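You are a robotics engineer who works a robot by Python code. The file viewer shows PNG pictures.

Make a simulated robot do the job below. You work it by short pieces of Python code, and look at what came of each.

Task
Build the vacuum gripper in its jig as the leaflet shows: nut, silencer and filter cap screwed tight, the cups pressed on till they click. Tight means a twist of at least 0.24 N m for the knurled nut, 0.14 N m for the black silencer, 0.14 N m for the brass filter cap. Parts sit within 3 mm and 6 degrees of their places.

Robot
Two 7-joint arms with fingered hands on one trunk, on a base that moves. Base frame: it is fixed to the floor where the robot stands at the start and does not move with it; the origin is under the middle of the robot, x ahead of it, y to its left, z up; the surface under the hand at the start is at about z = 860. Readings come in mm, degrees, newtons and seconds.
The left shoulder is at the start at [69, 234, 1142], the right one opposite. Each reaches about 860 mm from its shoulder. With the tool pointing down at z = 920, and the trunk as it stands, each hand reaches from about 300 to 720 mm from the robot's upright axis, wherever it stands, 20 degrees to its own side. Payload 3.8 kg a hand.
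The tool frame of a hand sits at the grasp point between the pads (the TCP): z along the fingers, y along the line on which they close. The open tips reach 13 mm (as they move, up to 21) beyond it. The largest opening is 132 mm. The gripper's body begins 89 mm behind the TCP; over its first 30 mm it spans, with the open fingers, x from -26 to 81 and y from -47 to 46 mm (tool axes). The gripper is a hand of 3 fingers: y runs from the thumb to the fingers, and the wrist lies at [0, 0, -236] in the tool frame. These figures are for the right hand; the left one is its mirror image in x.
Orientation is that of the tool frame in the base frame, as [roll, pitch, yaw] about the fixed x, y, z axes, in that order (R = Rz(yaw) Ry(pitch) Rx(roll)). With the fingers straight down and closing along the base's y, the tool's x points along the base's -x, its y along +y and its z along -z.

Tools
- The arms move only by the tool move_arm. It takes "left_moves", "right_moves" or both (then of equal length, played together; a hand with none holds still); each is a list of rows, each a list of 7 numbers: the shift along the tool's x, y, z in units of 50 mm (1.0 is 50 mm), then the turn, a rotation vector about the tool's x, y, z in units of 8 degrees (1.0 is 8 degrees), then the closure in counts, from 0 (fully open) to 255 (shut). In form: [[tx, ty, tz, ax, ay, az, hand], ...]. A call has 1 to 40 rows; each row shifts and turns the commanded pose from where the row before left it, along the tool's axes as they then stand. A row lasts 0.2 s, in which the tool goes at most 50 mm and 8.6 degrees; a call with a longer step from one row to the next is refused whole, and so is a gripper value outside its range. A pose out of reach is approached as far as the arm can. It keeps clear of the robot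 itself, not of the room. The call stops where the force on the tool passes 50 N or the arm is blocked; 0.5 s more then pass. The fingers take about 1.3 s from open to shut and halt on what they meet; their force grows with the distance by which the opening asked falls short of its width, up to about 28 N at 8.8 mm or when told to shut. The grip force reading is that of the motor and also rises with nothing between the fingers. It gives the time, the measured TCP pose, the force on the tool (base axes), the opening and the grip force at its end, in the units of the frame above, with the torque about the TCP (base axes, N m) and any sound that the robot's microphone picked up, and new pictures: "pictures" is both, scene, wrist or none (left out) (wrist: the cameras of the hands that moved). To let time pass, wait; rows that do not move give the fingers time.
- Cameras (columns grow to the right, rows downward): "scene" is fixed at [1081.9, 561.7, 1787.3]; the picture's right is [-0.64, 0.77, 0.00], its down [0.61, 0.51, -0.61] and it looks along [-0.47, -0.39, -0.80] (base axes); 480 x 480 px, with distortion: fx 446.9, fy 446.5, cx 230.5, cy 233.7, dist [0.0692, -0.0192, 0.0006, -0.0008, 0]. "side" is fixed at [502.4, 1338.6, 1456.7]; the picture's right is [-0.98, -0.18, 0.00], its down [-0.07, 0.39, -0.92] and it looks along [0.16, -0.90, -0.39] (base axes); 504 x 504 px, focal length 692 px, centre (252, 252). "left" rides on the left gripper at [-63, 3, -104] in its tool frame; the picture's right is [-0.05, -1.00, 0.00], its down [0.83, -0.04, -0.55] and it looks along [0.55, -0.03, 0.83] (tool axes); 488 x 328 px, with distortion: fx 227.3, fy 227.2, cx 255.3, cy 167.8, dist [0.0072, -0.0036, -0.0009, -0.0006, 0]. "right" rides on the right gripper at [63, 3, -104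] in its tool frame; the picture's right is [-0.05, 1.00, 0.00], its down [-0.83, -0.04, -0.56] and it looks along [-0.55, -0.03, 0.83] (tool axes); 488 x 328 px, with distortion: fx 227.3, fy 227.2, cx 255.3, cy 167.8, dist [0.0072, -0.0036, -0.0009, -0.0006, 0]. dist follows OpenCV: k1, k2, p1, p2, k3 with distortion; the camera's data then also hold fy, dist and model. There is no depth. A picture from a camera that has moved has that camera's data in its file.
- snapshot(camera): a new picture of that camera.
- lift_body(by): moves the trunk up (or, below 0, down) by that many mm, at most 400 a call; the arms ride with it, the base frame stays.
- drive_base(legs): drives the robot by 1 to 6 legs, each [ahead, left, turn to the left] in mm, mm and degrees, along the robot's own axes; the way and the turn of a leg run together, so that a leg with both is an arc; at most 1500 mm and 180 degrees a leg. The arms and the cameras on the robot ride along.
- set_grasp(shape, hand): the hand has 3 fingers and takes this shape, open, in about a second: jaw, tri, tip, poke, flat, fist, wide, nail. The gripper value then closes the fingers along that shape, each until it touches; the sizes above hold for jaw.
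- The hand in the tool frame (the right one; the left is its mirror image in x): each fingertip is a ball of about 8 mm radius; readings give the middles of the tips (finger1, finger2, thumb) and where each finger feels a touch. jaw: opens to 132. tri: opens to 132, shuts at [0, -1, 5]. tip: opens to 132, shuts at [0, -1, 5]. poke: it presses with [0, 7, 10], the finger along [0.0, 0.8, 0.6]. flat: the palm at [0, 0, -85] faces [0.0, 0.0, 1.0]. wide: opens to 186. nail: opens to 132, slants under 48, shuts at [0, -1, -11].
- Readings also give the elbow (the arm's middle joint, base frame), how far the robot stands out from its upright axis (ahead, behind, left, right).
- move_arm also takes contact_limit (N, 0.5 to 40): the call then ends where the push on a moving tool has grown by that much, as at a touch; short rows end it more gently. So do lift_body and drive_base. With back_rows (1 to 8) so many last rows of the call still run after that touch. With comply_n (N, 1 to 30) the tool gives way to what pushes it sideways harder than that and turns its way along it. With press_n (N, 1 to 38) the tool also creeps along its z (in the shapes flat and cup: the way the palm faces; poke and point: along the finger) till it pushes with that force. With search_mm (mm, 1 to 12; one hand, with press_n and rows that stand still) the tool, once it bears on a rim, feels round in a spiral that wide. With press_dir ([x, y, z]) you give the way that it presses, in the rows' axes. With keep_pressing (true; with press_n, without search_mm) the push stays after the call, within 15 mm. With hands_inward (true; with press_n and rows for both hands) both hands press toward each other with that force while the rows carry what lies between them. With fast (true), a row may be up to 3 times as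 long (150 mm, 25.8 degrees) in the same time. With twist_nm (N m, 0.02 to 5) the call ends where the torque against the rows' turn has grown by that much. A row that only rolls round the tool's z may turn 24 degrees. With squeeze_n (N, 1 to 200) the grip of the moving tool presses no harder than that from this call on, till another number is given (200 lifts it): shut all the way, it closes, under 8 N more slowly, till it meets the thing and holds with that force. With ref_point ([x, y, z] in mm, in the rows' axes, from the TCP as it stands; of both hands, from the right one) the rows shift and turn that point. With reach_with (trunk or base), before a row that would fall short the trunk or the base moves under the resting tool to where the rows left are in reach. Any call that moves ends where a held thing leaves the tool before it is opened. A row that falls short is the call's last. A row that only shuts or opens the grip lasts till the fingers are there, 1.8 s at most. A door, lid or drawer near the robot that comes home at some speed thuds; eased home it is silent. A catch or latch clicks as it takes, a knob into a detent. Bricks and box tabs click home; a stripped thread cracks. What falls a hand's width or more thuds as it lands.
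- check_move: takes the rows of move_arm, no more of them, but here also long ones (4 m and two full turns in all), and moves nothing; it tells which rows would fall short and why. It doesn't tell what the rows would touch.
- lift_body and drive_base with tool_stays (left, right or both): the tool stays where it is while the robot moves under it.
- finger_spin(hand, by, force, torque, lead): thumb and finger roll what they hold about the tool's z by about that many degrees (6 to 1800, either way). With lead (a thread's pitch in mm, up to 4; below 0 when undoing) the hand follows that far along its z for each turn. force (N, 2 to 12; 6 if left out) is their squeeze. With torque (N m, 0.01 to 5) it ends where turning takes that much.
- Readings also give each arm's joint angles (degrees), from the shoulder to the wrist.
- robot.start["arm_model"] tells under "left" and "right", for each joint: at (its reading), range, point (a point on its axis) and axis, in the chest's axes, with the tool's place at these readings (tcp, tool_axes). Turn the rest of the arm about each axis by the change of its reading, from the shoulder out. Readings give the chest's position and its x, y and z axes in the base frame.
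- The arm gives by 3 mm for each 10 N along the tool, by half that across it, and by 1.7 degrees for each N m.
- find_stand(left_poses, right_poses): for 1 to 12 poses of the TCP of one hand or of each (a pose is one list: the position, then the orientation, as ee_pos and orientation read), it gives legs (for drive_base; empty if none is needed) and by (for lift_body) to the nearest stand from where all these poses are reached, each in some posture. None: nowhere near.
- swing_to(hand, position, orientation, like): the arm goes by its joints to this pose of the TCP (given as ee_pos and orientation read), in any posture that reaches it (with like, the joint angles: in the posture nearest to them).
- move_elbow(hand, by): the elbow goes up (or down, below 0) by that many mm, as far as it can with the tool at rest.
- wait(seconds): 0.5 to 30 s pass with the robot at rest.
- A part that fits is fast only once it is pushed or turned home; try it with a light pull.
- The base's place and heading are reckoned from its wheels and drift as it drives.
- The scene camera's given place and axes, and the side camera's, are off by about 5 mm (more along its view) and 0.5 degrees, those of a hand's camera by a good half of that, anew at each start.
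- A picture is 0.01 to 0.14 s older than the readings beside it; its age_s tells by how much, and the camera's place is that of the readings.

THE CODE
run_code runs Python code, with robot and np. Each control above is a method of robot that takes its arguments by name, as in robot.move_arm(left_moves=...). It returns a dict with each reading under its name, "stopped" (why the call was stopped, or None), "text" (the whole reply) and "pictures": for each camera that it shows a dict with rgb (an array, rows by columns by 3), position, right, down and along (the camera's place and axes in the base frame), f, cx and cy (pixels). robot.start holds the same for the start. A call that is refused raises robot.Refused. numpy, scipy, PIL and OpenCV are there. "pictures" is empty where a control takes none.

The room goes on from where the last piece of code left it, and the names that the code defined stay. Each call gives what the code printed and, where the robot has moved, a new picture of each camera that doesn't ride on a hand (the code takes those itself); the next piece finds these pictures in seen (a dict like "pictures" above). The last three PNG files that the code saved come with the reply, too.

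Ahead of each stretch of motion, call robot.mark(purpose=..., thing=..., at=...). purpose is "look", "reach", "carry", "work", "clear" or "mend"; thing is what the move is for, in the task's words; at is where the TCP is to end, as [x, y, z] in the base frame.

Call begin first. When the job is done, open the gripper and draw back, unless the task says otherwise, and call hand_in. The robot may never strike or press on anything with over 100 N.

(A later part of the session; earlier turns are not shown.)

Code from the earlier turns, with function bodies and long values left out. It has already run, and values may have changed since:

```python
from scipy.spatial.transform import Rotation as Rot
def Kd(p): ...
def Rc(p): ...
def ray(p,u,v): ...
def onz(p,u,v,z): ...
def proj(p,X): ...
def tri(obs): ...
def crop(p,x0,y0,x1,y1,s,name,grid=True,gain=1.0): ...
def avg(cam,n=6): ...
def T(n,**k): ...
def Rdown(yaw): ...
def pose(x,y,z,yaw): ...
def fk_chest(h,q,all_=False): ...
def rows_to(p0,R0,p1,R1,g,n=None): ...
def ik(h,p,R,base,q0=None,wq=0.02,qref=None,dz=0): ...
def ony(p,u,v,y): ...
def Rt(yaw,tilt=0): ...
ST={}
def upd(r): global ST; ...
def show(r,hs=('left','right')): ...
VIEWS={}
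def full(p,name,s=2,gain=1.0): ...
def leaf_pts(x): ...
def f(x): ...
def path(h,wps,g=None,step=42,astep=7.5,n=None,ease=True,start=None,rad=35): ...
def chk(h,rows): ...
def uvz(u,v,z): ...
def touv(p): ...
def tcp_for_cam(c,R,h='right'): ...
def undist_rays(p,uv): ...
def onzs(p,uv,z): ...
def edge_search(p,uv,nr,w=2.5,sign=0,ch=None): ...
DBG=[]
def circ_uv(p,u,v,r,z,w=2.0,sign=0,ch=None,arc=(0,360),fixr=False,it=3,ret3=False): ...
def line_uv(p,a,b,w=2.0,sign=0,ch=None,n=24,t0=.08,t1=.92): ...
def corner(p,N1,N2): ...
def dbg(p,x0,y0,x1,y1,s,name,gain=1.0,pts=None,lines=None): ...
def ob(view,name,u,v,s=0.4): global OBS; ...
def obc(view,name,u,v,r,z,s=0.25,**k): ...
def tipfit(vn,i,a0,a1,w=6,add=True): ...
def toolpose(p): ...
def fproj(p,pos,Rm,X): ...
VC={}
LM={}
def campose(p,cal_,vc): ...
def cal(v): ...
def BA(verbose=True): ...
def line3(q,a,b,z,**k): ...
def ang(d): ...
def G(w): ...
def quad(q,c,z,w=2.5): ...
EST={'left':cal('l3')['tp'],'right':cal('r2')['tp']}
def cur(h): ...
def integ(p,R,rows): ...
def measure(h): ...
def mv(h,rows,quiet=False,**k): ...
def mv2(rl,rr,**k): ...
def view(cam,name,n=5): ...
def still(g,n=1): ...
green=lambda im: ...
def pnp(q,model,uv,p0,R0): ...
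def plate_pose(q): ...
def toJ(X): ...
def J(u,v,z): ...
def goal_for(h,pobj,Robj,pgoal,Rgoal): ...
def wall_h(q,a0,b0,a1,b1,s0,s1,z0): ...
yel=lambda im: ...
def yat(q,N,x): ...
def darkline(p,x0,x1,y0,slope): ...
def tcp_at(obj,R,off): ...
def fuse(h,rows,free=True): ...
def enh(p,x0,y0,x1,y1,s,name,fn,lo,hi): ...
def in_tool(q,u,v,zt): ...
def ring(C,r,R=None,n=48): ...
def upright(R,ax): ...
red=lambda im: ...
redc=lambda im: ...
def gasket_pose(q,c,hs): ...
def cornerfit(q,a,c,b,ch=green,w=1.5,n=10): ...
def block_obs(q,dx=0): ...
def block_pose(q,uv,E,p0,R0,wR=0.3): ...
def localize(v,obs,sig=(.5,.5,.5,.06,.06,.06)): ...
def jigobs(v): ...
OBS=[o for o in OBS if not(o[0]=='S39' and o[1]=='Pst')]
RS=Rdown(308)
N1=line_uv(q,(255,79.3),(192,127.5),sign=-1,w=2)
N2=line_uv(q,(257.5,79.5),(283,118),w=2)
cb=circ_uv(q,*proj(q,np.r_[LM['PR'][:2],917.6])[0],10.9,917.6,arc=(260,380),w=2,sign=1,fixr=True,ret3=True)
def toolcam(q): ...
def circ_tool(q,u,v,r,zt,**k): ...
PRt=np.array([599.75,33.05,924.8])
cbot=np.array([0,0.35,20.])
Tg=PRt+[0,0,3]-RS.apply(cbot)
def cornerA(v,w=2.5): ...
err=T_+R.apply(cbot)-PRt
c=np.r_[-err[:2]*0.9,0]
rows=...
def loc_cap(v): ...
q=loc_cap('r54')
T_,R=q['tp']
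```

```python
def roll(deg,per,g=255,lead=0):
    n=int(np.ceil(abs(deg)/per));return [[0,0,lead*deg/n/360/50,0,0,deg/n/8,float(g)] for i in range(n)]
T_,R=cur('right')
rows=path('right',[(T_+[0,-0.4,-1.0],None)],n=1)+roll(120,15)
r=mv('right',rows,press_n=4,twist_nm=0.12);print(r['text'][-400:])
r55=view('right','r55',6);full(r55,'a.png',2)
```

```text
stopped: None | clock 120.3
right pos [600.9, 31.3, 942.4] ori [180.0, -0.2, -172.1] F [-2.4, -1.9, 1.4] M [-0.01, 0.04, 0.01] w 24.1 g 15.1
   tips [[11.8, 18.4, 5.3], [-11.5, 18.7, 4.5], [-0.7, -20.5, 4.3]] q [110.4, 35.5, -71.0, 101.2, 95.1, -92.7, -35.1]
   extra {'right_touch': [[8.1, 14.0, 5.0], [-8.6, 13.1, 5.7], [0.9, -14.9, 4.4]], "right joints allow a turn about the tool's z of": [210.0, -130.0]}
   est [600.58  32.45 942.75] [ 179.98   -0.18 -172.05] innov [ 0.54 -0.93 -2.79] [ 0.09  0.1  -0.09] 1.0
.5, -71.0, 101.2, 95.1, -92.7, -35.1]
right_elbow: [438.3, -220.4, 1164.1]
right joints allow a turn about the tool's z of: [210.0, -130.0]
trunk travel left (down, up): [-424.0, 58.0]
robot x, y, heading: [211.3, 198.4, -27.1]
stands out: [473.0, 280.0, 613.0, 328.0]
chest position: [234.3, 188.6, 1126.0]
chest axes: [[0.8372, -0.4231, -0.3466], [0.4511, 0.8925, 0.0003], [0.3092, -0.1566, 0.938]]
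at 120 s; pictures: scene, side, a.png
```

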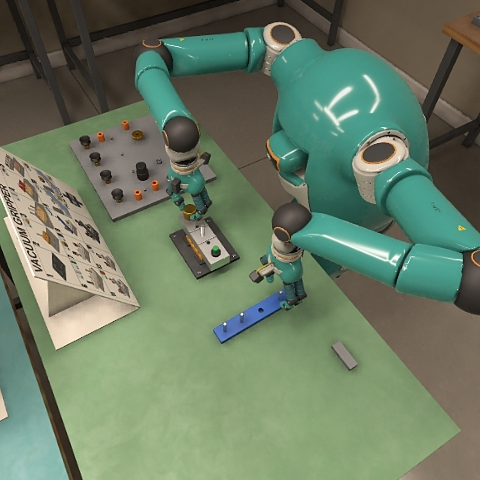

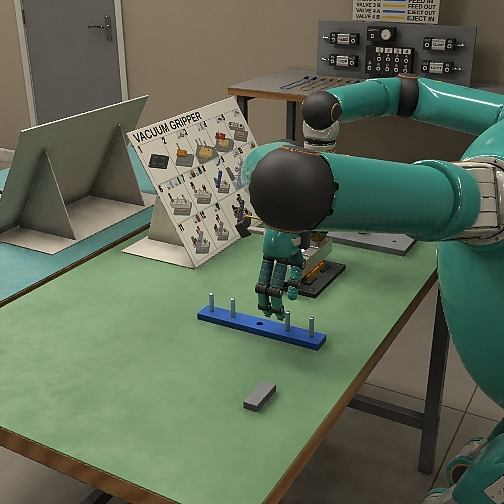

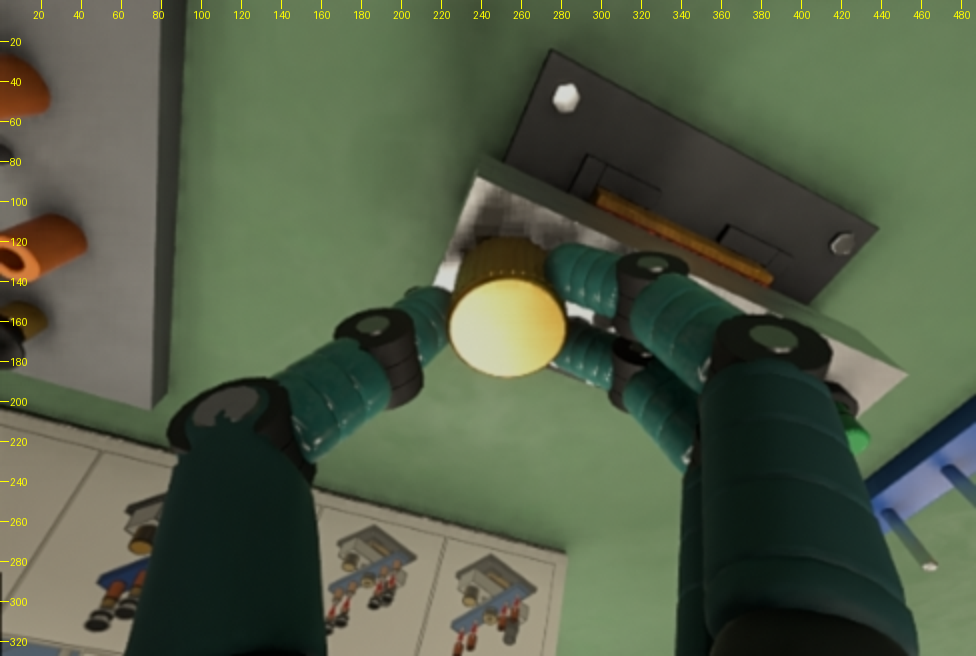

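```python
robot.mark(purpose='work',thing='brass filter cap',at=[600,33,940])
r=mv('right',roll(200,12.5),press_n=3,twist_nm=0.12)
print(r['text'])
```

```text
stopped: None | clock 124.0
right pos [600.9, 33.0, 943.1] ori [179.9, 0.0, -12.0] F [0.2, -1.1, 2.0] M [0.01, -0.02, 0.02] w 24.2 g 15.6
   tips [[11.8, 18.4, 5.3], [-11.6, 17.5, 4.9], [-0.7, -20.5, 4.3]] q [111.7, 35.9, -72.8, 101.2, 95.9, -91.1, 164.8]
   extra {'right_touch': [[7.9, 13.3, 5.6], [-8.3, 13.2, 5.8], [1.1, -15.1, 3.7]], "right joints allow a turn about the tool's z of": [10.0, -330.0]}
   est [600.48  33.25 942.43] [179.89   0.06 -11.94] innov [-0.11  0.81 -0.32] [-0.08 -0.11  0.12] 1.0
clock: 124.0
left_ee_pos: [628.1, 326.7, 925.2]
left_orientation: [-179.7, -0.1, 162.0]
left_ft_force: [-0.4, -0.2, 0.1]
left_moment: [-0.01, 0.02, 0.0]
left_gripper_width: 50.6
left_grip_force: 0.1
left_shape: jaw
left_fingertips: [[-12.2, 33.2, 4.6], [12.0, 33.3, 5.5], [0.3, -33.4, 3.9]]
left_joint angles: [91.6, 105.2, -69.2, 142.9, -79.8, 77.9, -21.2]
left_elbow: [580.4, 618.1, 1218.9]
right_ee_pos: [600.9, 33.0, 943.1]
right_orientation: [179.9, 0.0, -12.0]
right_ft_force: [0.2, -1.1, 2.0]
right_moment: [0.01, -0.02, 0.02]
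right_gripper_width: 24.2
right_grip_force: 15.6
right_shape: tip
right_fingertips: [[11.8, 18.4, 5.3], [-11.6, 17.5, 4.9], [-0.7, -20.5, 4.3]]
right_touch: [[7.9, 13.3, 5.6], [-8.3, 13.2, 5.8], [1.1, -15.1, 3.7]]
right_joint angles: [111.7, 35.9, -72.8, 101.2, 95.9, -91.1, 164.8]
right_elbow: [439.5, -218.1, 1172.6]
right joints allow a turn about the tool's z of: [10.0, -330.0]
trunk travel left (down, up): [-424.0, 58.0]
robot x, y, heading: [211.3, 198.4, -27.1]
stands out: [509.0, 280.0, 614.0, 327.0]
chest position: [234.6, 188.7, 1126.0]
chest axes: [[0.8371, -0.4232, -0.3467], [0.4511, 0.8925, 0.0], [0.3094, -0.1564, 0.938]]
at 124 s; pictures: scene, side
```

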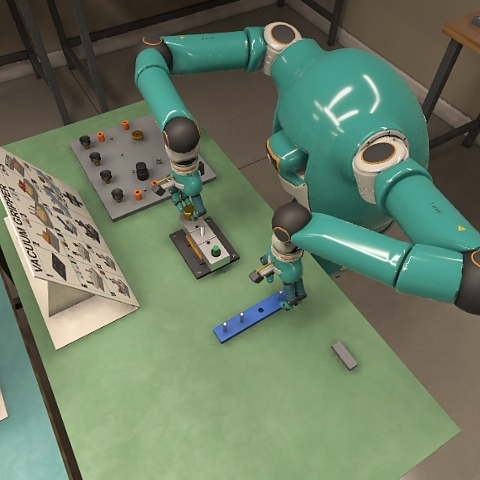

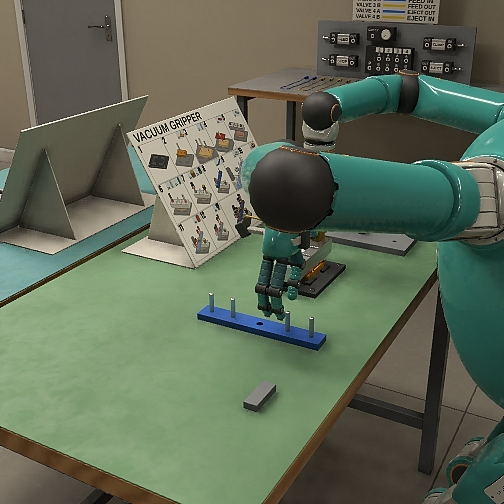

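```python
p=view('right','r58',6); full(p,'a.png',2)
p=view('side','s58',8); crop(p,260,190,360,300,8,'b.png')
p=view('scene','c58',8); crop(p,160,180,250,280,8,'c.png')
```

```text
at 124 s; pictures: a.png, b.png, c.png
```

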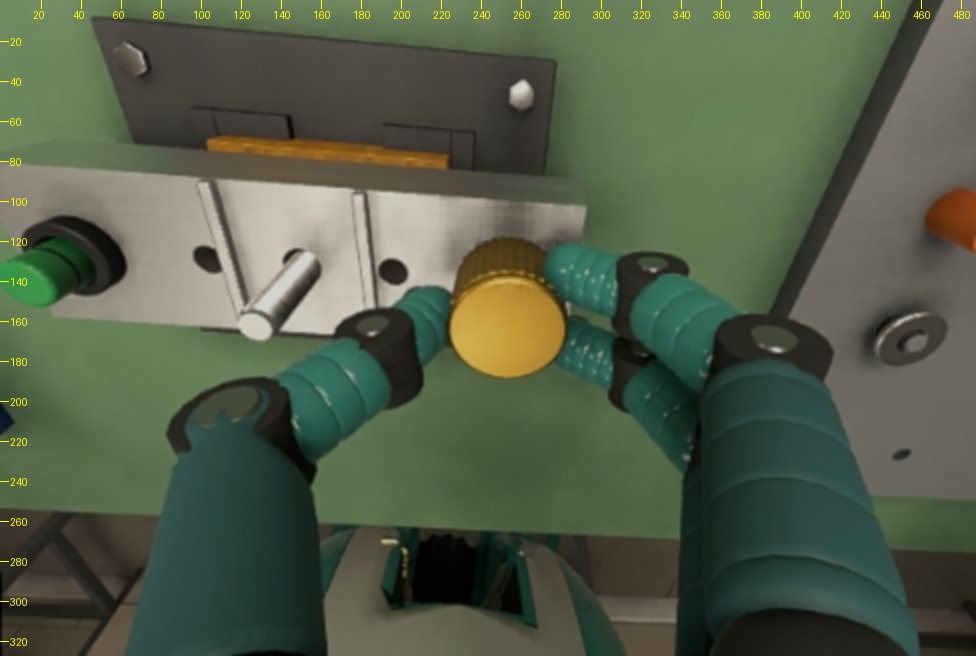

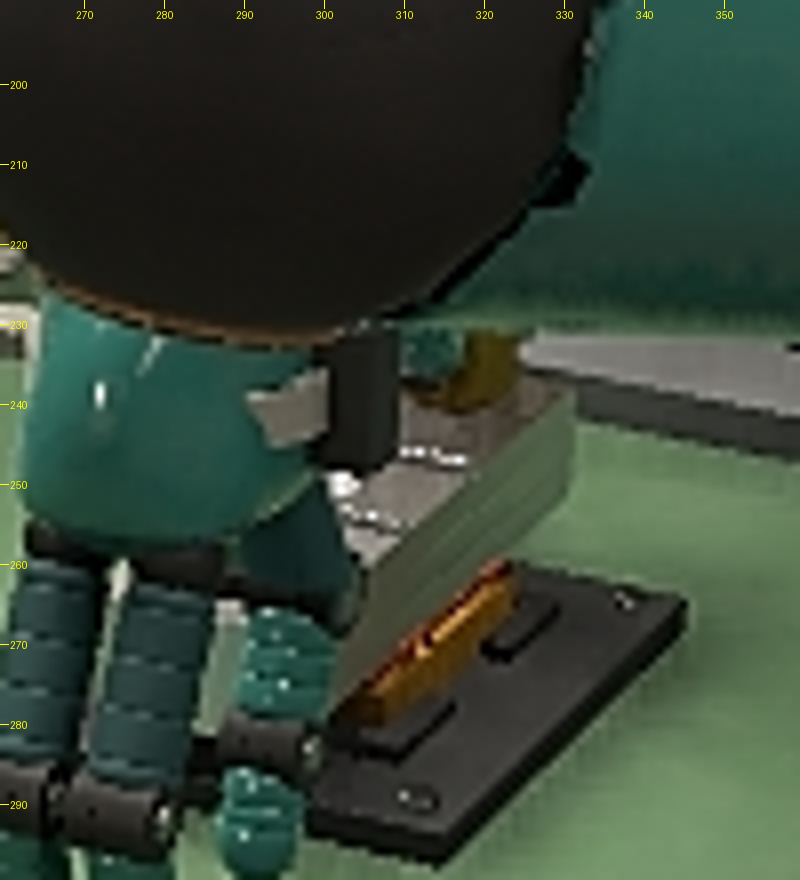

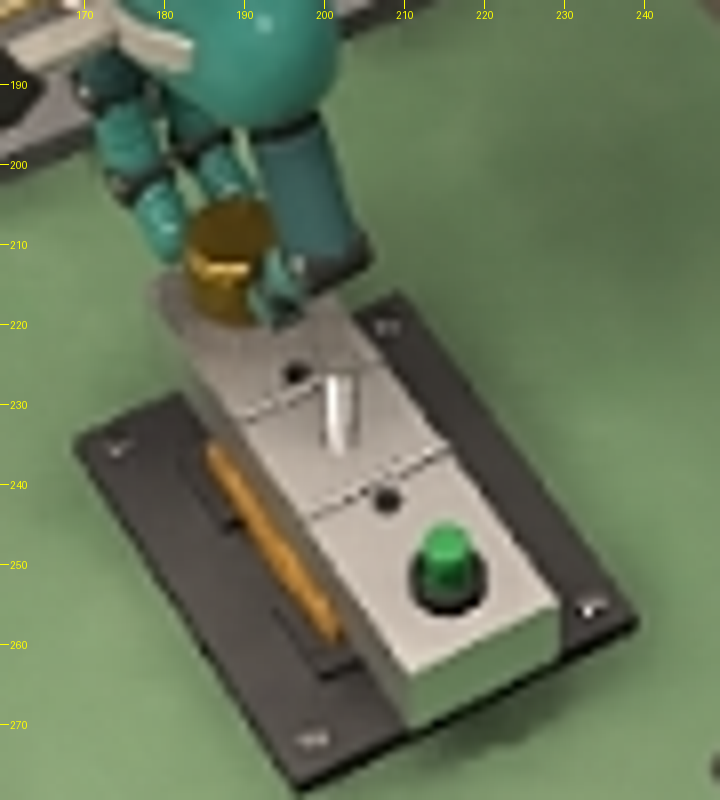

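```python
print(list(VIEWS)[-14:])
print({k:np.round(v,1) for k,v in LM.items()})
crop(VIEWS['r58'],190,85,310,205,8,'a.png',gain=1.3)
```

```text
['r46', 'r47', 'r48', 'r49', 'r50', 'r51', 'r52', 'S52', 'r53', 'r54', 'r55', 'r58', 's58', 'c58']
{'bh': array([670.1, 312.4, 872.5]), 'cap': array([ 556.2, -275.3,  901.7]), 'cup1': array([ 659.5, -173.8,  908.5]), 'cup2': array([ 633.3, -249.5,  908.5]), 'cup3': array([ 607.5, -325.4,  908.5]), 'cup4': array([ 581.3, -400.9,  908.5]), 'd1': array([ 421.2, -145.1,  894.8]), 'd2': array([440.6, -88.7, 894.8]), 'g1': array([627.3, 483.6, 875.9]), 'g2': array([636.4, 509.9, 875.8]), 'g3': array([645.5, 536.4, 875.8]), 'green': array([ 398.1, -211.7,  910.7]), 'jA': array([538.7,  42.1, 870.7]), 'jB': array([587.5, 182.6, 870.7]), 'jC': array([700. , 143.9, 870.6]), 'jD': array([651.1,   3.3, 870.7]), 'nut': array([ 455.2, -321.3,  890.8]), 'p1': array([580. , 341.1, 907.3]), 'p2': array([621.1, 328.1, 907.3]), 'p3': array([719.6, 296.6, 907.4]), 'p4': array([760.5, 283.4, 907.4]), 'sil': array([ 556.7, -192.2,  920. ]), 'sp1': array([ 565.5, -133.5,  899.2]), 'sp2': array([ 619.1, -142.6,  899.2]), 'sp3': array([ 534.4, -392.6,  899.2]), 'sp4': array([ 447.8, -381.9,  899.2]), 'washer': array([ 513. , -124.1,  885.7]), 'wbk': array([930.6, 226.8, 897.8]), 'wbr': array([1042.5,  164. ,  897.8]), 'wh': array([986.7, 195.6, 890.5]), 'white': array([ 375.9, -277.6,  910.5]), 'yA': array([837.3, 374.5, 873.8]), 'yB': array([837. , 318.8, 873.9]), 'yC': array([757. , 319. , 873.9]), 'yD': array([757.1, 374.7, 873.8]), 'yh1': array([825.2, 346.7, 873.9]), 'yh2': array([769.1, 346.8, 873.8]), 'ystud': array([797.3, 346.7, 941.1]), 'PC': array([633.2,  45.9, 884.8]), 'PhL': array([629.1, 119.3, 884.7]), 'PhR': array([610.8,  66.5, 884.8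]), 'PA': array([606.7, 139.7, 884.8]), 'Pst': array([620. ,  92.8, 951.7]), 'PB': array([659.4, 121.4, 884.7]), 'PD': array([580.3,  64.4, 884.8]), 'wA': array([924.1, 259.1, 890.5]), 'wB': array([899.8, 215.2, 890.5]), 'wd1': array([1011.2,  181.9,  890.5]), 'wd2': array([962.1, 209.1, 890.5]), 'BdR': array([611.5,  66.7, 918.2]), 'PL': array([641.6, 153.8, 925.3]), 'PR': array([599.8,  33.1, 925.3]), 'bA': array([616.2,   4.7, 918.2]), 'bB': array([569.3,  20.8, 918.2]), 'bC': array([671.9, 164.9, 918.2]), 'bD': array([625.1, 181.2, 918.2])}
at 124 s; pictures: a.png
```

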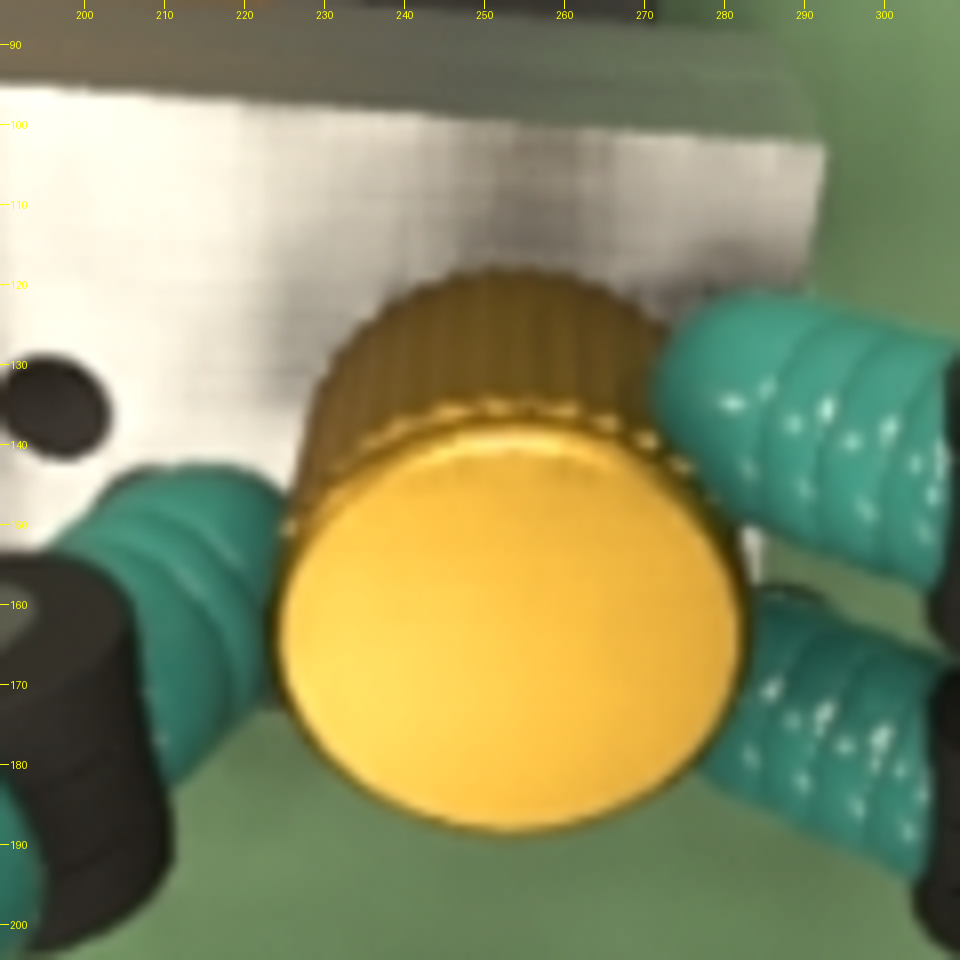

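```python
DBG.clear()
for v in ('r53','r54','r55','r58'):
    q=cal(v)
    try:
        c=circ_tool(q,253.5,163,14.5,-5,w=3,sign=0)
        print(v,q['tp'][0].round(1),q['tp'][1].as_euler('xyz',degrees=True).round(1),c)
    except Exception as e: print(v,e)
from PIL import Image
ims=[]
for v in ('r55','r58'):
    dbg(cal(v),200,95,310,205,5,'t.png',1.2); ims.append(Image.open('t.png').copy())
W=Image.new('RGB',(ims[0].width*2,ims[0].height));W.paste(ims[0],(0,0));W.paste(ims[1],(ims[0].width,0));W.save('a.png')
q=cal('r58')
pts=[proj(q,LM[k])[0] for k in ('bA','bB','bC','bD','jA','jB','jC','jD','Pst','PL','PR')]
dbg(q,0,0,330,220,3,'b.png',1.2,pts=pts)
```

```text
r53 [600.3  34.8 947.7] [179.9   0.  -52. ] (array([-0.28,  0.32, -5.  ]), np.float64(15.111214921174904), np.float64(0.15007783976810762))
r54 [600.   33.8 946.5] [179.9  -0.  -52. ] (array([-0.35,  0.02, -5.  ]), np.float64(15.129528262424248), np.float64(0.13816981291275623))
r55 [600.6  32.4 942.7] [ 180.    -0.2 -172.1] (array([-0.39,  0.07, -5.  ]), np.float64(15.171688207194734), np.float64(0.11597499228703596))
r58 [600.5  33.3 942.4] [179.9   0.1 -11.9] (array([-0.59,  0.01, -5.  ]), np.float64(15.113757592116206), np.float64(0.0927537381763239))
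at 124 s; pictures: t.png, a.png, b.png
```

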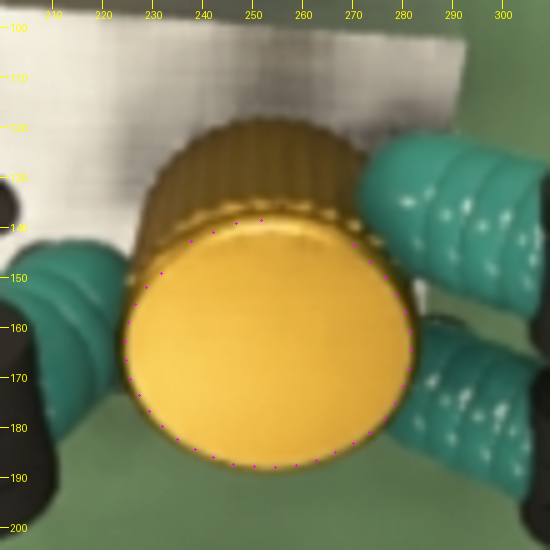

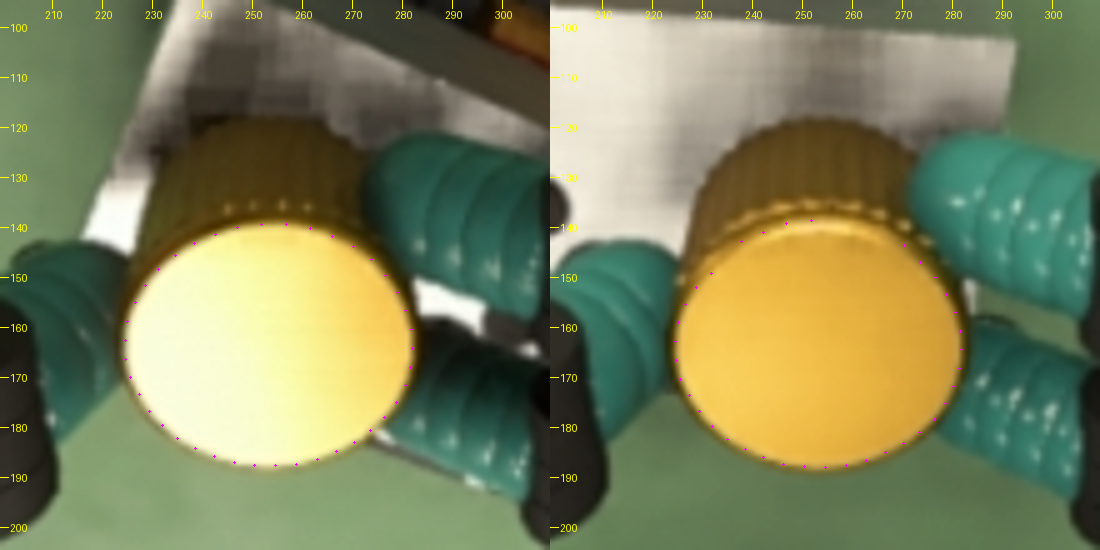

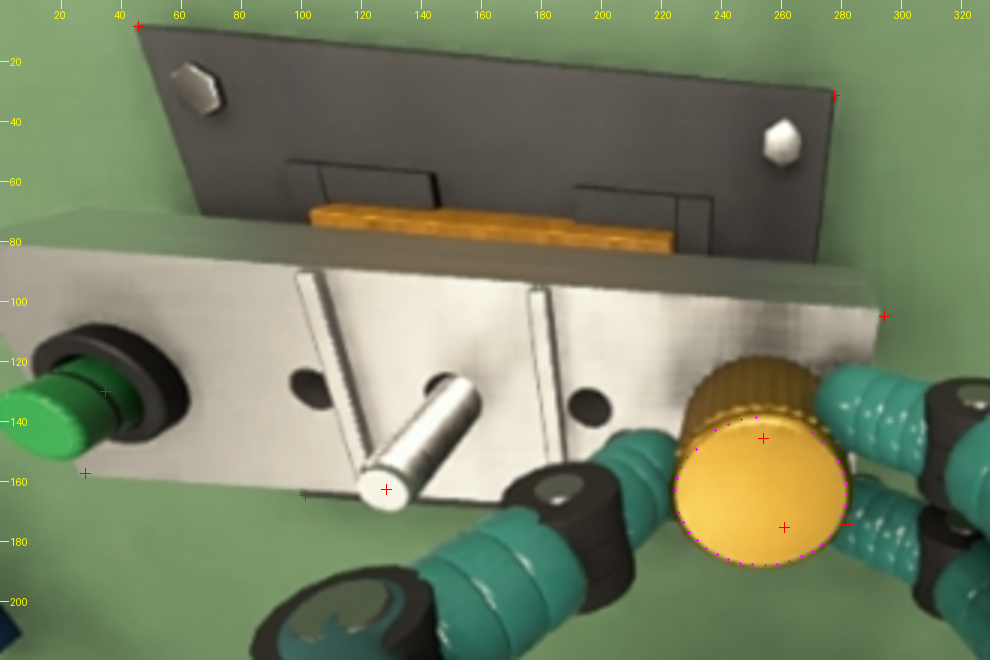

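```python
robot.mark(purpose='work',thing='brass filter cap',at=[600.5,33,944.5])
r=mv('right',[[0,0,-1/50,0,0,0,255],[0,0,-1/50,0,0,0,255]]+still(255,3))
p=view('right','r59',6)
DBG.clear();print(circ_tool(cal('r59'),253.5,163,15,-5,w=3,sign=0))
crop(p,190,85,310,205,8,'a.png',gain=1.3)
```

```text
stopped: None | clock 125.1
right pos [600.9, 33.0, 943.3] ori [179.9, 0.0, -11.9] F [0.2, -0.9, 0.0] M [0.0, 0.0, 0.01] w 24.2 g 15.3
   tips [[11.8, 18.4, 5.3], [-11.6, 17.5, 4.9], [-0.7, -20.5, 4.3]] q [111.7, 35.9, -72.7, 101.3, 95.9, -91.1, 164.8]
   extra {'left_mean force': [0.01, -0.08, 0.02], 'right_mean force': [-0.16, -0.11, 0.92], 'right_touch': [[8.5, 13.1, 4.8], [-9.6, 13.0, 4.9], [1.0, -14.9, 4.2]], "right joints allow a turn about the tool's z of": [10.0, -330.0]}
   est [600.46  33.24 943.79] [179.89   0.05 -11.91] innov [-0.04 -0.04 -1.81] [-0.   -0.02  0.07] 0.35
(array([-0.47, -0.01, -5.  ]), np.float64(15.096002725010361), np.float64(0.10196303120800534))
at 125 s; pictures: scene, side, a.png
```

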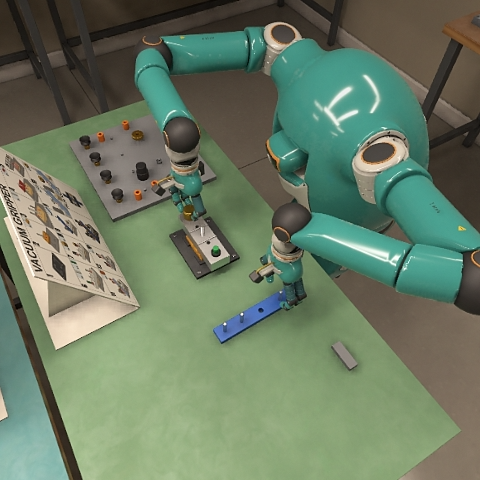

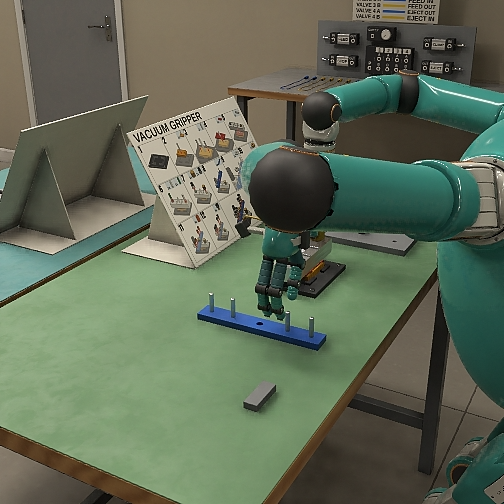

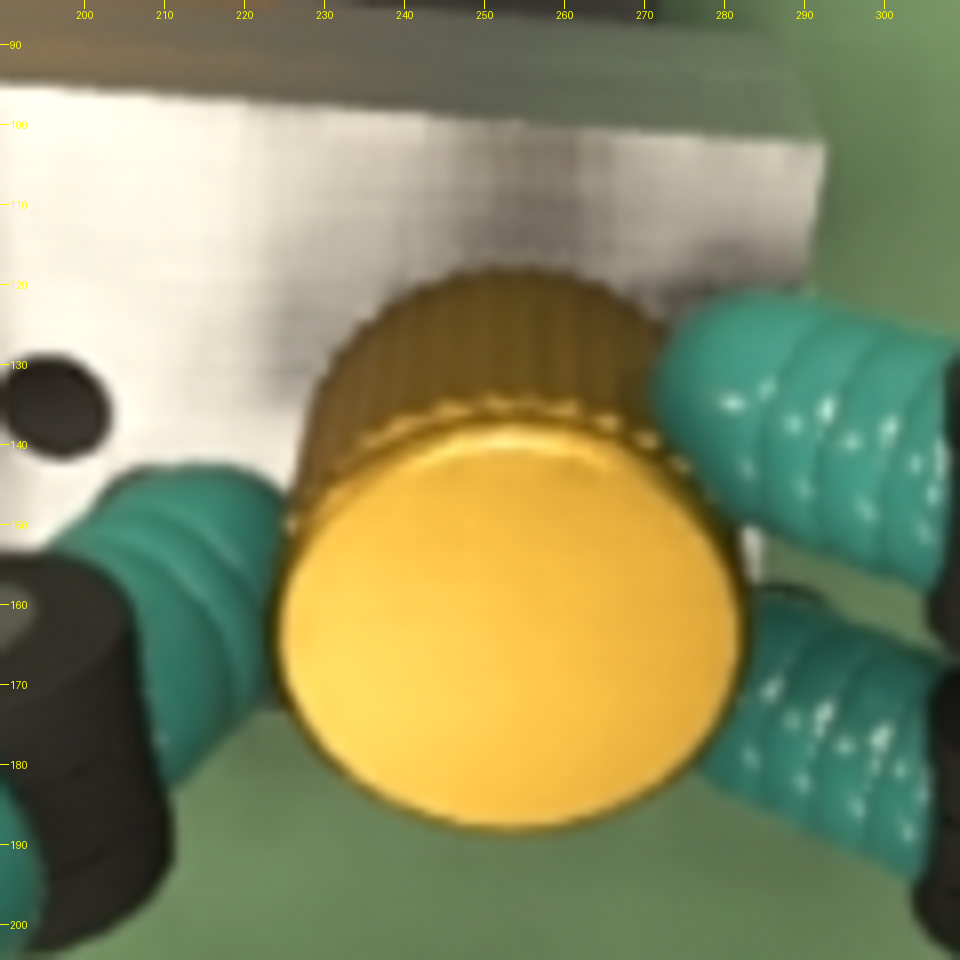

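```python
robot.mark(purpose='work',thing='brass filter cap',at=[600.5,33,945])
r=mv('right',[[0,0,-1.5/50,0,0,0,255]]+still(255,3))
p=view('right','r60',6)
DBG.clear();print(circ_tool(cal('r60'),253.5,163,15,-5,w=3,sign=0))
for v in ('r58','r59','r60'):
    q=cal(v)
    a=corner(q,line_uv(q,(292.5,102.5),(200,95.5),w=2.5),line_uv(q,(292.5,102.5),(290.3,119),w=2.5))
    print(v,a,circ_uv(q,196,135.5,4,917.6,w=2.5))
```

```text
stopped: None | clock 126.0
right pos [601.7, 32.7, 942.9] ori [179.9, 0.0, -11.9] F [-0.2, 0.8, -4.8] M [0.01, 0.01, 0.02] w 24.0 g 14.8
   tips [[11.8, 18.4, 5.3], [-12.1, 18.5, 5.1], [-0.7, -20.5, 4.3]] q [111.8, 35.9, -72.7, 101.3, 95.9, -91.2, 164.8]
   extra {'left_mean force': [-0.15, 0.06, -0.16], 'right_mean force': [0.13, 0.72, -3.39], 'right_touch': [[8.3, 14.3, 4.5], [-8.8, 13.2, 5.5], [1.5, -15.1, 4.0]], "right joints allow a turn about the tool's z of": [10.0, -330.0]}
   est [600.33  32.58 942.92] [179.89   0.04 -11.91] innov [-0.13 -0.66 -2.37] [-0.01 -0.    0.  ] 1.0
(array([-0.1 ,  0.07, -5.  ]), np.float64(15.013371720391172), np.float64(0.0991663129757033))
r58 [292.96 102.73] (array([196.29, 135.58]), np.float64(4.510508174092611), np.float64(0.009587727289312974))
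r59 [292.93 102.66] (array([196.33, 135.55]), np.float64(4.5712103296210795), np.float64(0.010405500747238757))
r60 [293.06 102.38] (array([196.78, 135.01]), np.float64(4.465187185476178), np.float64(0.01629068875264436))
at 126 s; pictures: scene, side
```

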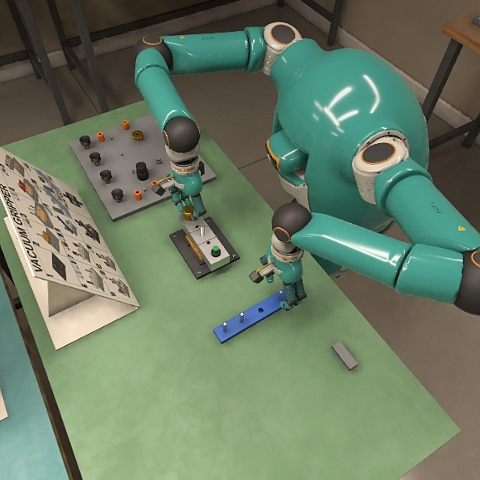

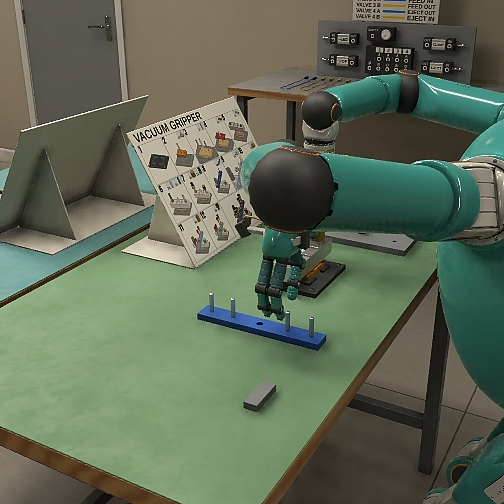

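```python
robot.mark(purpose='work',thing='brass filter cap',at=[600.5,33,942])
g=G(34)
rows=[[0,0,1.2/50,0,0,0,g]]+still(g,1)+roll(-325,24,g)+still(255,2)
r=mv('right',rows)
r=mv('right',roll(325,13),press_n=3,twist_nm=0.12)
print(r.get('sound'))
```

```text
stopped: None | clock 130.7
right pos [601.1, 33.8, 944.1] ori [179.8, -0.2, -47.2] F [0.4, 1.5, 0.0] M [-0.01, -0.03, 0.03] w 24.1 g 14.5
   tips [[11.8, 18.3, 5.2], [-12.1, 18.5, 5.1], [-0.7, -20.5, 4.3]] q [106.4, 33.6, -65.7, 101.2, 91.5, -97.7, -159.4]
   extra {'left_mean force': [0.16, -0.19, 0.03], 'right_mean force': [0.39, 1.42, 0.02], 'right_touch': [[7.9, 15.7, 4.8], [-7.8, 14.5, 4.9], [0.5, -15.3, 4.2]], "right joints allow a turn about the tool's z of": [330.0, -10.0]}
   est [600.05  33.97 943.75] [179.78  -0.26 -47.11] innov [-0.28  1.4   2.03] [-0.24 -0.08 -0.2 ] 1.0
stopped: None | clock 136.2
right pos [599.7, 33.2, 941.9] ori [179.9, 0.4, -12.4] F [-1.5, 1.6, 2.4] M [-0.02, -0.01, 0.02] w 24.1 g 14.6
   tips [[11.8, 18.3, 5.2], [-12.4, 18.2, 4.8], [-0.7, -20.5, 4.3]] q [102.7, 31.9, -61.2, 100.7, 88.7, -101.8, 165.4]
   extra {'right_touch': [[8.0, 14.7, 5.2], [-8.4, 13.9, 4.6], [1.4, -14.9, 4.5]], "right joints allow a turn about the tool's z of": [0.0, -330.0]}
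   est [599.12  33.44 942.12] [179.87   0.4  -12.29] innov [-0.93 -0.54 -1.64] [ 0.3   0.43 -0.17] 1.0
None
at 136 s; pictures: scene, side
```

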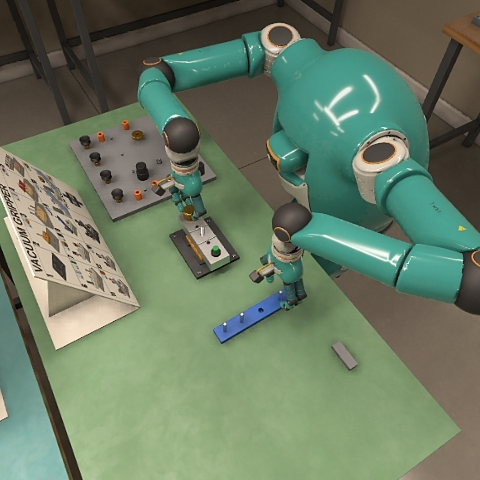

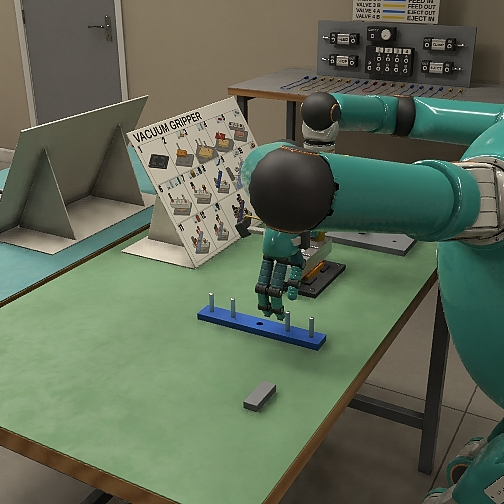

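```python
p=view('right','r61',6)
DBG.clear();print(circ_tool(cal('r61'),253.5,163,15,-5,w=3,sign=0))
crop(p,190,85,310,205,8,'a.png',gain=1.3)
robot.mark(purpose='work',thing='brass filter cap',at=[600,33,940])
g=G(34)
rows=[[0,0,-1.0/50,0,0,0,g]]+roll(-320,24,g)+still(255,2)
r=mv('right',rows)
r=mv('right',roll(320,12),press_n=3,twist_nm=0.12)
print(r['text'])
```

```text
(array([ 1.11,  0.31, -5.  ]), np.float64(14.92927563568274), np.float64(0.09418728162976349))
stopped: None | clock 140.7
right pos [600.9, 32.7, 941.0] ori [179.9, -0.1, -52.3] F [-1.0, 0.8, -1.2] M [-0.01, 0.0, 0.01] w 24.1 g 10.3
   tips [[12.8, 18.0, 5.1], [-12.4, 18.2, 4.8], [0.2, -21.6, 4.2]] q [103.9, 32.8, -63.1, 101.2, 89.5, -99.9, -154.4]
   extra {'left_mean force': [-0.08, 0.12, 0.05], 'right_mean force': [-0.5, -0.56, -0.16], 'right_touch': [[9.5, 12.4, 4.5], [-7.7, 13.5, 5.1], [-0.6, -15.1, 4.3]], "right joints allow a turn about the tool's z of": [320.0, -10.0]}
   est [600.03  33.26 941.52] [179.92  -0.06 -52.3 ] innov [ 1.01 -0.2  -1.77] [-0.07 -0.43 -0.01] 0.9
stopped: None | clock 146.6
right pos [600.2, 33.1, 939.3] ori [179.8, 0.3, -12.4] F [-0.7, -0.9, 3.8] M [-0.04, 0.03, 0.03] w 23.7 g 15.2
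   tips [[11.5, 17.0, 4.3], [-11.6, 16.3, 4.9], [0.2, -21.6, 4.2]] q [96.8, 28.4, -54.1, 100.8, 82.9, -108.6, 164.8]
   extra {'right_touch': [[9.8, 12.8, 4.8], [-8.9, 13.3, 4.6], [0.0, -15.8, 4.0]], "right joints allow a turn about the tool's z of": [0.0, -330.0]}
   est [599.15  32.96 939.09] [179.84   0.25 -12.34] innov [-0.88 -0.3  -2.44] [-0.01  0.25 -0.05] 1.0
clock: 146.6
left_ee_pos: [628.0, 326.7, 925.3]
left_orientation: [-179.7, -0.1, 162.0]
left_ft_force: [0.8, -0.5, 0.3]
left_moment: [0.01, 0.01, 0.01]
left_gripper_width: 50.6
left_grip_force: 0.1
left_shape: jaw
left_fingertips: [[-12.2, 33.2, 4.6], [12.0, 33.3, 5.5], [0.3, -33.4, 3.9]]
left_joint angles: [91.4, 105.1, -69.3, 142.8, -80.0, 77.9, -21.2]
left_elbow: [583.9, 616.4, 1217.0]
right_ee_pos: [600.2, 33.1, 939.3]
right_orientation: [179.8, 0.3, -12.4]
right_ft_force: [-0.7, -0.9, 3.8]
right_moment: [-0.04, 0.03, 0.03]
right_gripper_width: 23.7
right_grip_force: 15.2
right_shape: tip
right_fingertips: [[11.5, 17.0, 4.3], [-11.6, 16.3, 4.9], [0.2, -21.6, 4.2]]
right_touch: [[9.8, 12.8, 4.8], [-8.9, 13.3, 4.6], [0.0, -15.8, 4.0]]
right_joint angles: [96.8, 28.4, -54.1, 100.8, 82.9, -108.6, 164.8]
right_elbow: [445.5, -205.0, 1083.8]
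right joints allow a turn about the tool's z of: [0.0, -330.0]
trunk travel left (down, up): [-424.0, 58.0]
robot x, y, heading: [211.3, 198.4, -27.1]
stands out: [508.0, 280.0, 614.0, 323.0]
chest position: [234.4, 189.0, 1127.4]
chest axes: [[0.8377, -0.4234, -0.3449], [0.4512, 0.8924, 0.0002], [0.3077, -0.1558, 0.9386]]
at 147 s; pictures: scene, side, a.png
```

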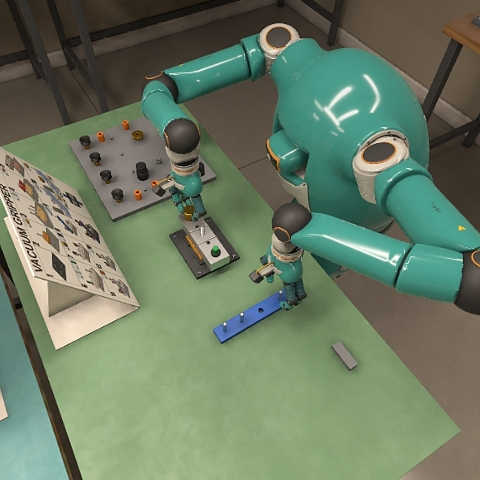

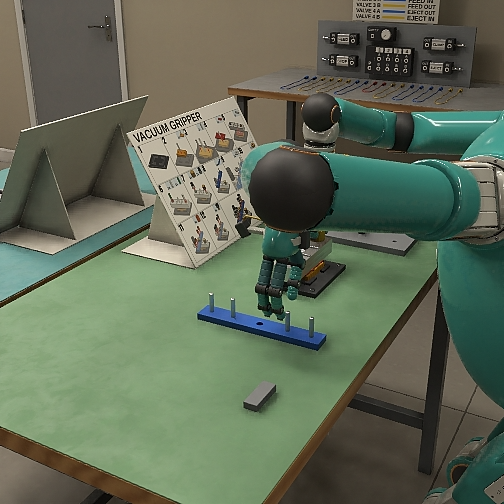

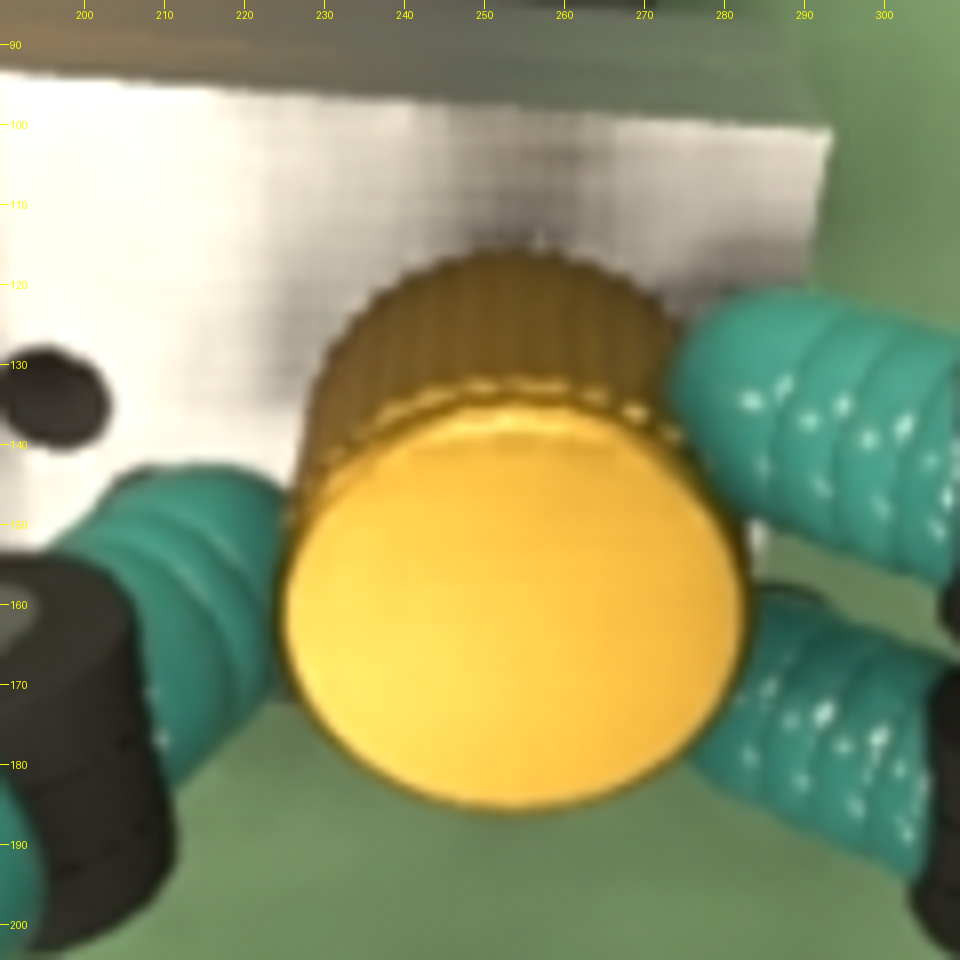

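```python
print([ (j['range']) for j in robot.start['arm_model']['right']['joints']] if 'joints' in robot.start['arm_model']['right'] else robot.start['arm_model']['right'])
p=view('right','r62',6)
DBG.clear();print(circ_tool(cal('r62'),253.5,161,15,-5,w=3,sign=0))
crop(p,190,85,310,205,8,'a.png',gain=1.3)
robot.mark(purpose='work',thing='brass filter cap',at=[600,33,939])
g=G(34)
rows=[[0,0,-1.2/50,0,0,0,g]]+roll(-240,24,g)+still(255,3)
r=mv('right',rows)
r=mv('right',roll(200,7),press_n=3,twist_nm=0.16)
print(r['text'])
```

```text
{'at': [119.94, 63.5, -49.01, 130.48, 127.67, -103.08, 12.71], 'range': [[-66.0, 170.0], [-23.0, 147.0], [-147.0, 147.0], [2.0, 144.0], [-164.0, 164.0], [-115.0, 115.0], [-172.0, 172.0]], 'point': [[20.0, -173.9, 0.0], [37.7, -233.9, 29.2], [95.6, -290.8, 81.7], [235.0, -401.7, 223.5], [224.8, -310.1, 261.6], [168.6, -117.8, 290.2], [187.4, -117.7, 238.5]], 'axis': [[0.0, -0.9553, 0.2955], [0.499, -0.2561, -0.8279], [0.5986, -0.5889, 0.543], [-0.7877, -0.3096, 0.5326], [-0.2778, 0.9502, 0.1413], [0.9166, 0.2182, 0.335], [0.3429, 0.0018, -0.9394]], 'slides': [False, False, False, False, False, False, False], 'tcp': [249.6, -117.4, 68.2], 'tool_axes': [[-0.9394, 0.0019, -0.3429], [0.0012, 1.0, 0.0024], [0.3429, 0.0018, -0.9394]]}
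(array([-0.19, -0.53, -5.  ]), np.float64(15.130793890750182), np.float64(0.12141943438450412))
stopped: None | clock 150.4
right pos [601.0, 33.7, 938.6] ori [-180.0, -0.3, -131.9] F [0.2, 0.9, 0.2] M [-0.02, -0.01, -0.02] w 25.6 g 11.1
   tips [[11.9, 18.3, 5.0], [-11.7, 17.4, 4.9], [0.2, -23.5, 3.8]] q [104.3, 32.8, -63.8, 100.9, 89.9, -99.4, -74.9]
   extra {'left_mean force': [-0.05, -0.2, 0.13], 'right_mean force': [-0.35, 0.57, 0.29], 'right_touch': [[7.5, 13.2, 4.9], [-7.9, 13.0, 5.2], [0.7, -16.5, 3.9]], "right joints allow a turn about the tool's z of": [240.0, -90.0]}
   est [600.71  34.17 939.19] [ 179.94   -0.29 -131.91] innov [ 1.55  1.21 -1.09] [-0.06 -0.04  0.43] 1.0
stopped: stopped in row 25 (right hand): the torque grew by the amount asked; the commanded pose is now the measured one | clock 156.1
right pos [599.7, 34.3, 938.9] ori [-179.9, 0.2, 61.4] F [0.5, 0.6, 1.3] M [-0.03, -0.06, 0.1] w 23.9 g 15.2
   tips [[11.9, 16.2, 4.8], [-11.7, 17.4, 4.9], [-0.2, -22.0, 4.3]] q [101.6, 31.4, -60.4, 101.1, 87.4, -102.5, 91.9]
   extra {'right_touch': [[8.5, 12.0, 5.0], [-8.0, 13.4, 4.9], [-0.2, -15.6, 4.3]], "right joints allow a turn about the tool's z of": [80.0, -260.0], 'stopped in row 25 (right hand)': 'the torque grew by the amount asked; the commanded pose is now the measured one'}
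   est [599.17  33.69 938.71] [-179.89    0.19   61.42] innov [-1.54 -0.48 -0.48] [ 0.18  0.03 33.33] 1.0
clock: 156.1
left_ee_pos: [628.2, 326.7, 925.2]
left_orientation: [-179.7, -0.1, 162.0]
left_ft_force: [0.6, 0.7, 0.4]
left_moment: [0.01, 0.03, -0.03]
left_gripper_width: 50.6
left_grip_force: 0.1
left_shape: jaw
left_fingertips: [[-12.2, 33.2, 4.6], [12.0, 33.3, 5.5], [0.3, -33.4, 3.9]]
left_joint angles: [91.5, 105.1, -69.3, 142.8, -79.9, 77.9, -21.2]
left_elbow: [583.9, 616.4, 1217.0]
right_ee_pos: [599.7, 34.3, 938.9]
right_orientation: [-179.9, 0.2, 61.4]
right_ft_force: [0.5, 0.6, 1.3]
right_moment: [-0.03, -0.06, 0.1]
right_gripper_width: 23.9
right_grip_force: 15.2
right_shape: tip
right_fingertips: [[11.9, 16.2, 4.8], [-11.7, 17.4, 4.9], [-0.2, -22.0, 4.3]]
right_touch: [[8.5, 12.0, 5.0], [-8.0, 13.4, 4.9], [-0.2, -15.6, 4.3]]
right_joint angles: [101.6, 31.4, -60.4, 101.1, 87.4, -102.5, 91.9]
right_elbow: [441.2, -213.0, 1115.4]
right joints allow a turn about the tool's z of: [80.0, -260.0]
trunk travel left (down, up): [-424.0, 58.0]
robot x, y, heading: [211.3, 198.4, -27.1]
stands out: [478.0, 280.0, 614.0, 325.0]
chest position: [234.8, 189.1, 1127.3]
chest axes: [[0.8375, -0.4233, -0.3455], [0.4511, 0.8925, 0.0], [0.3084, -0.1559, 0.9384]]
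stopped in row 25 (right hand): the torque grew by the amount asked; the commanded pose is now the measured one
at 156 s; pictures: scene, side, a.png
```

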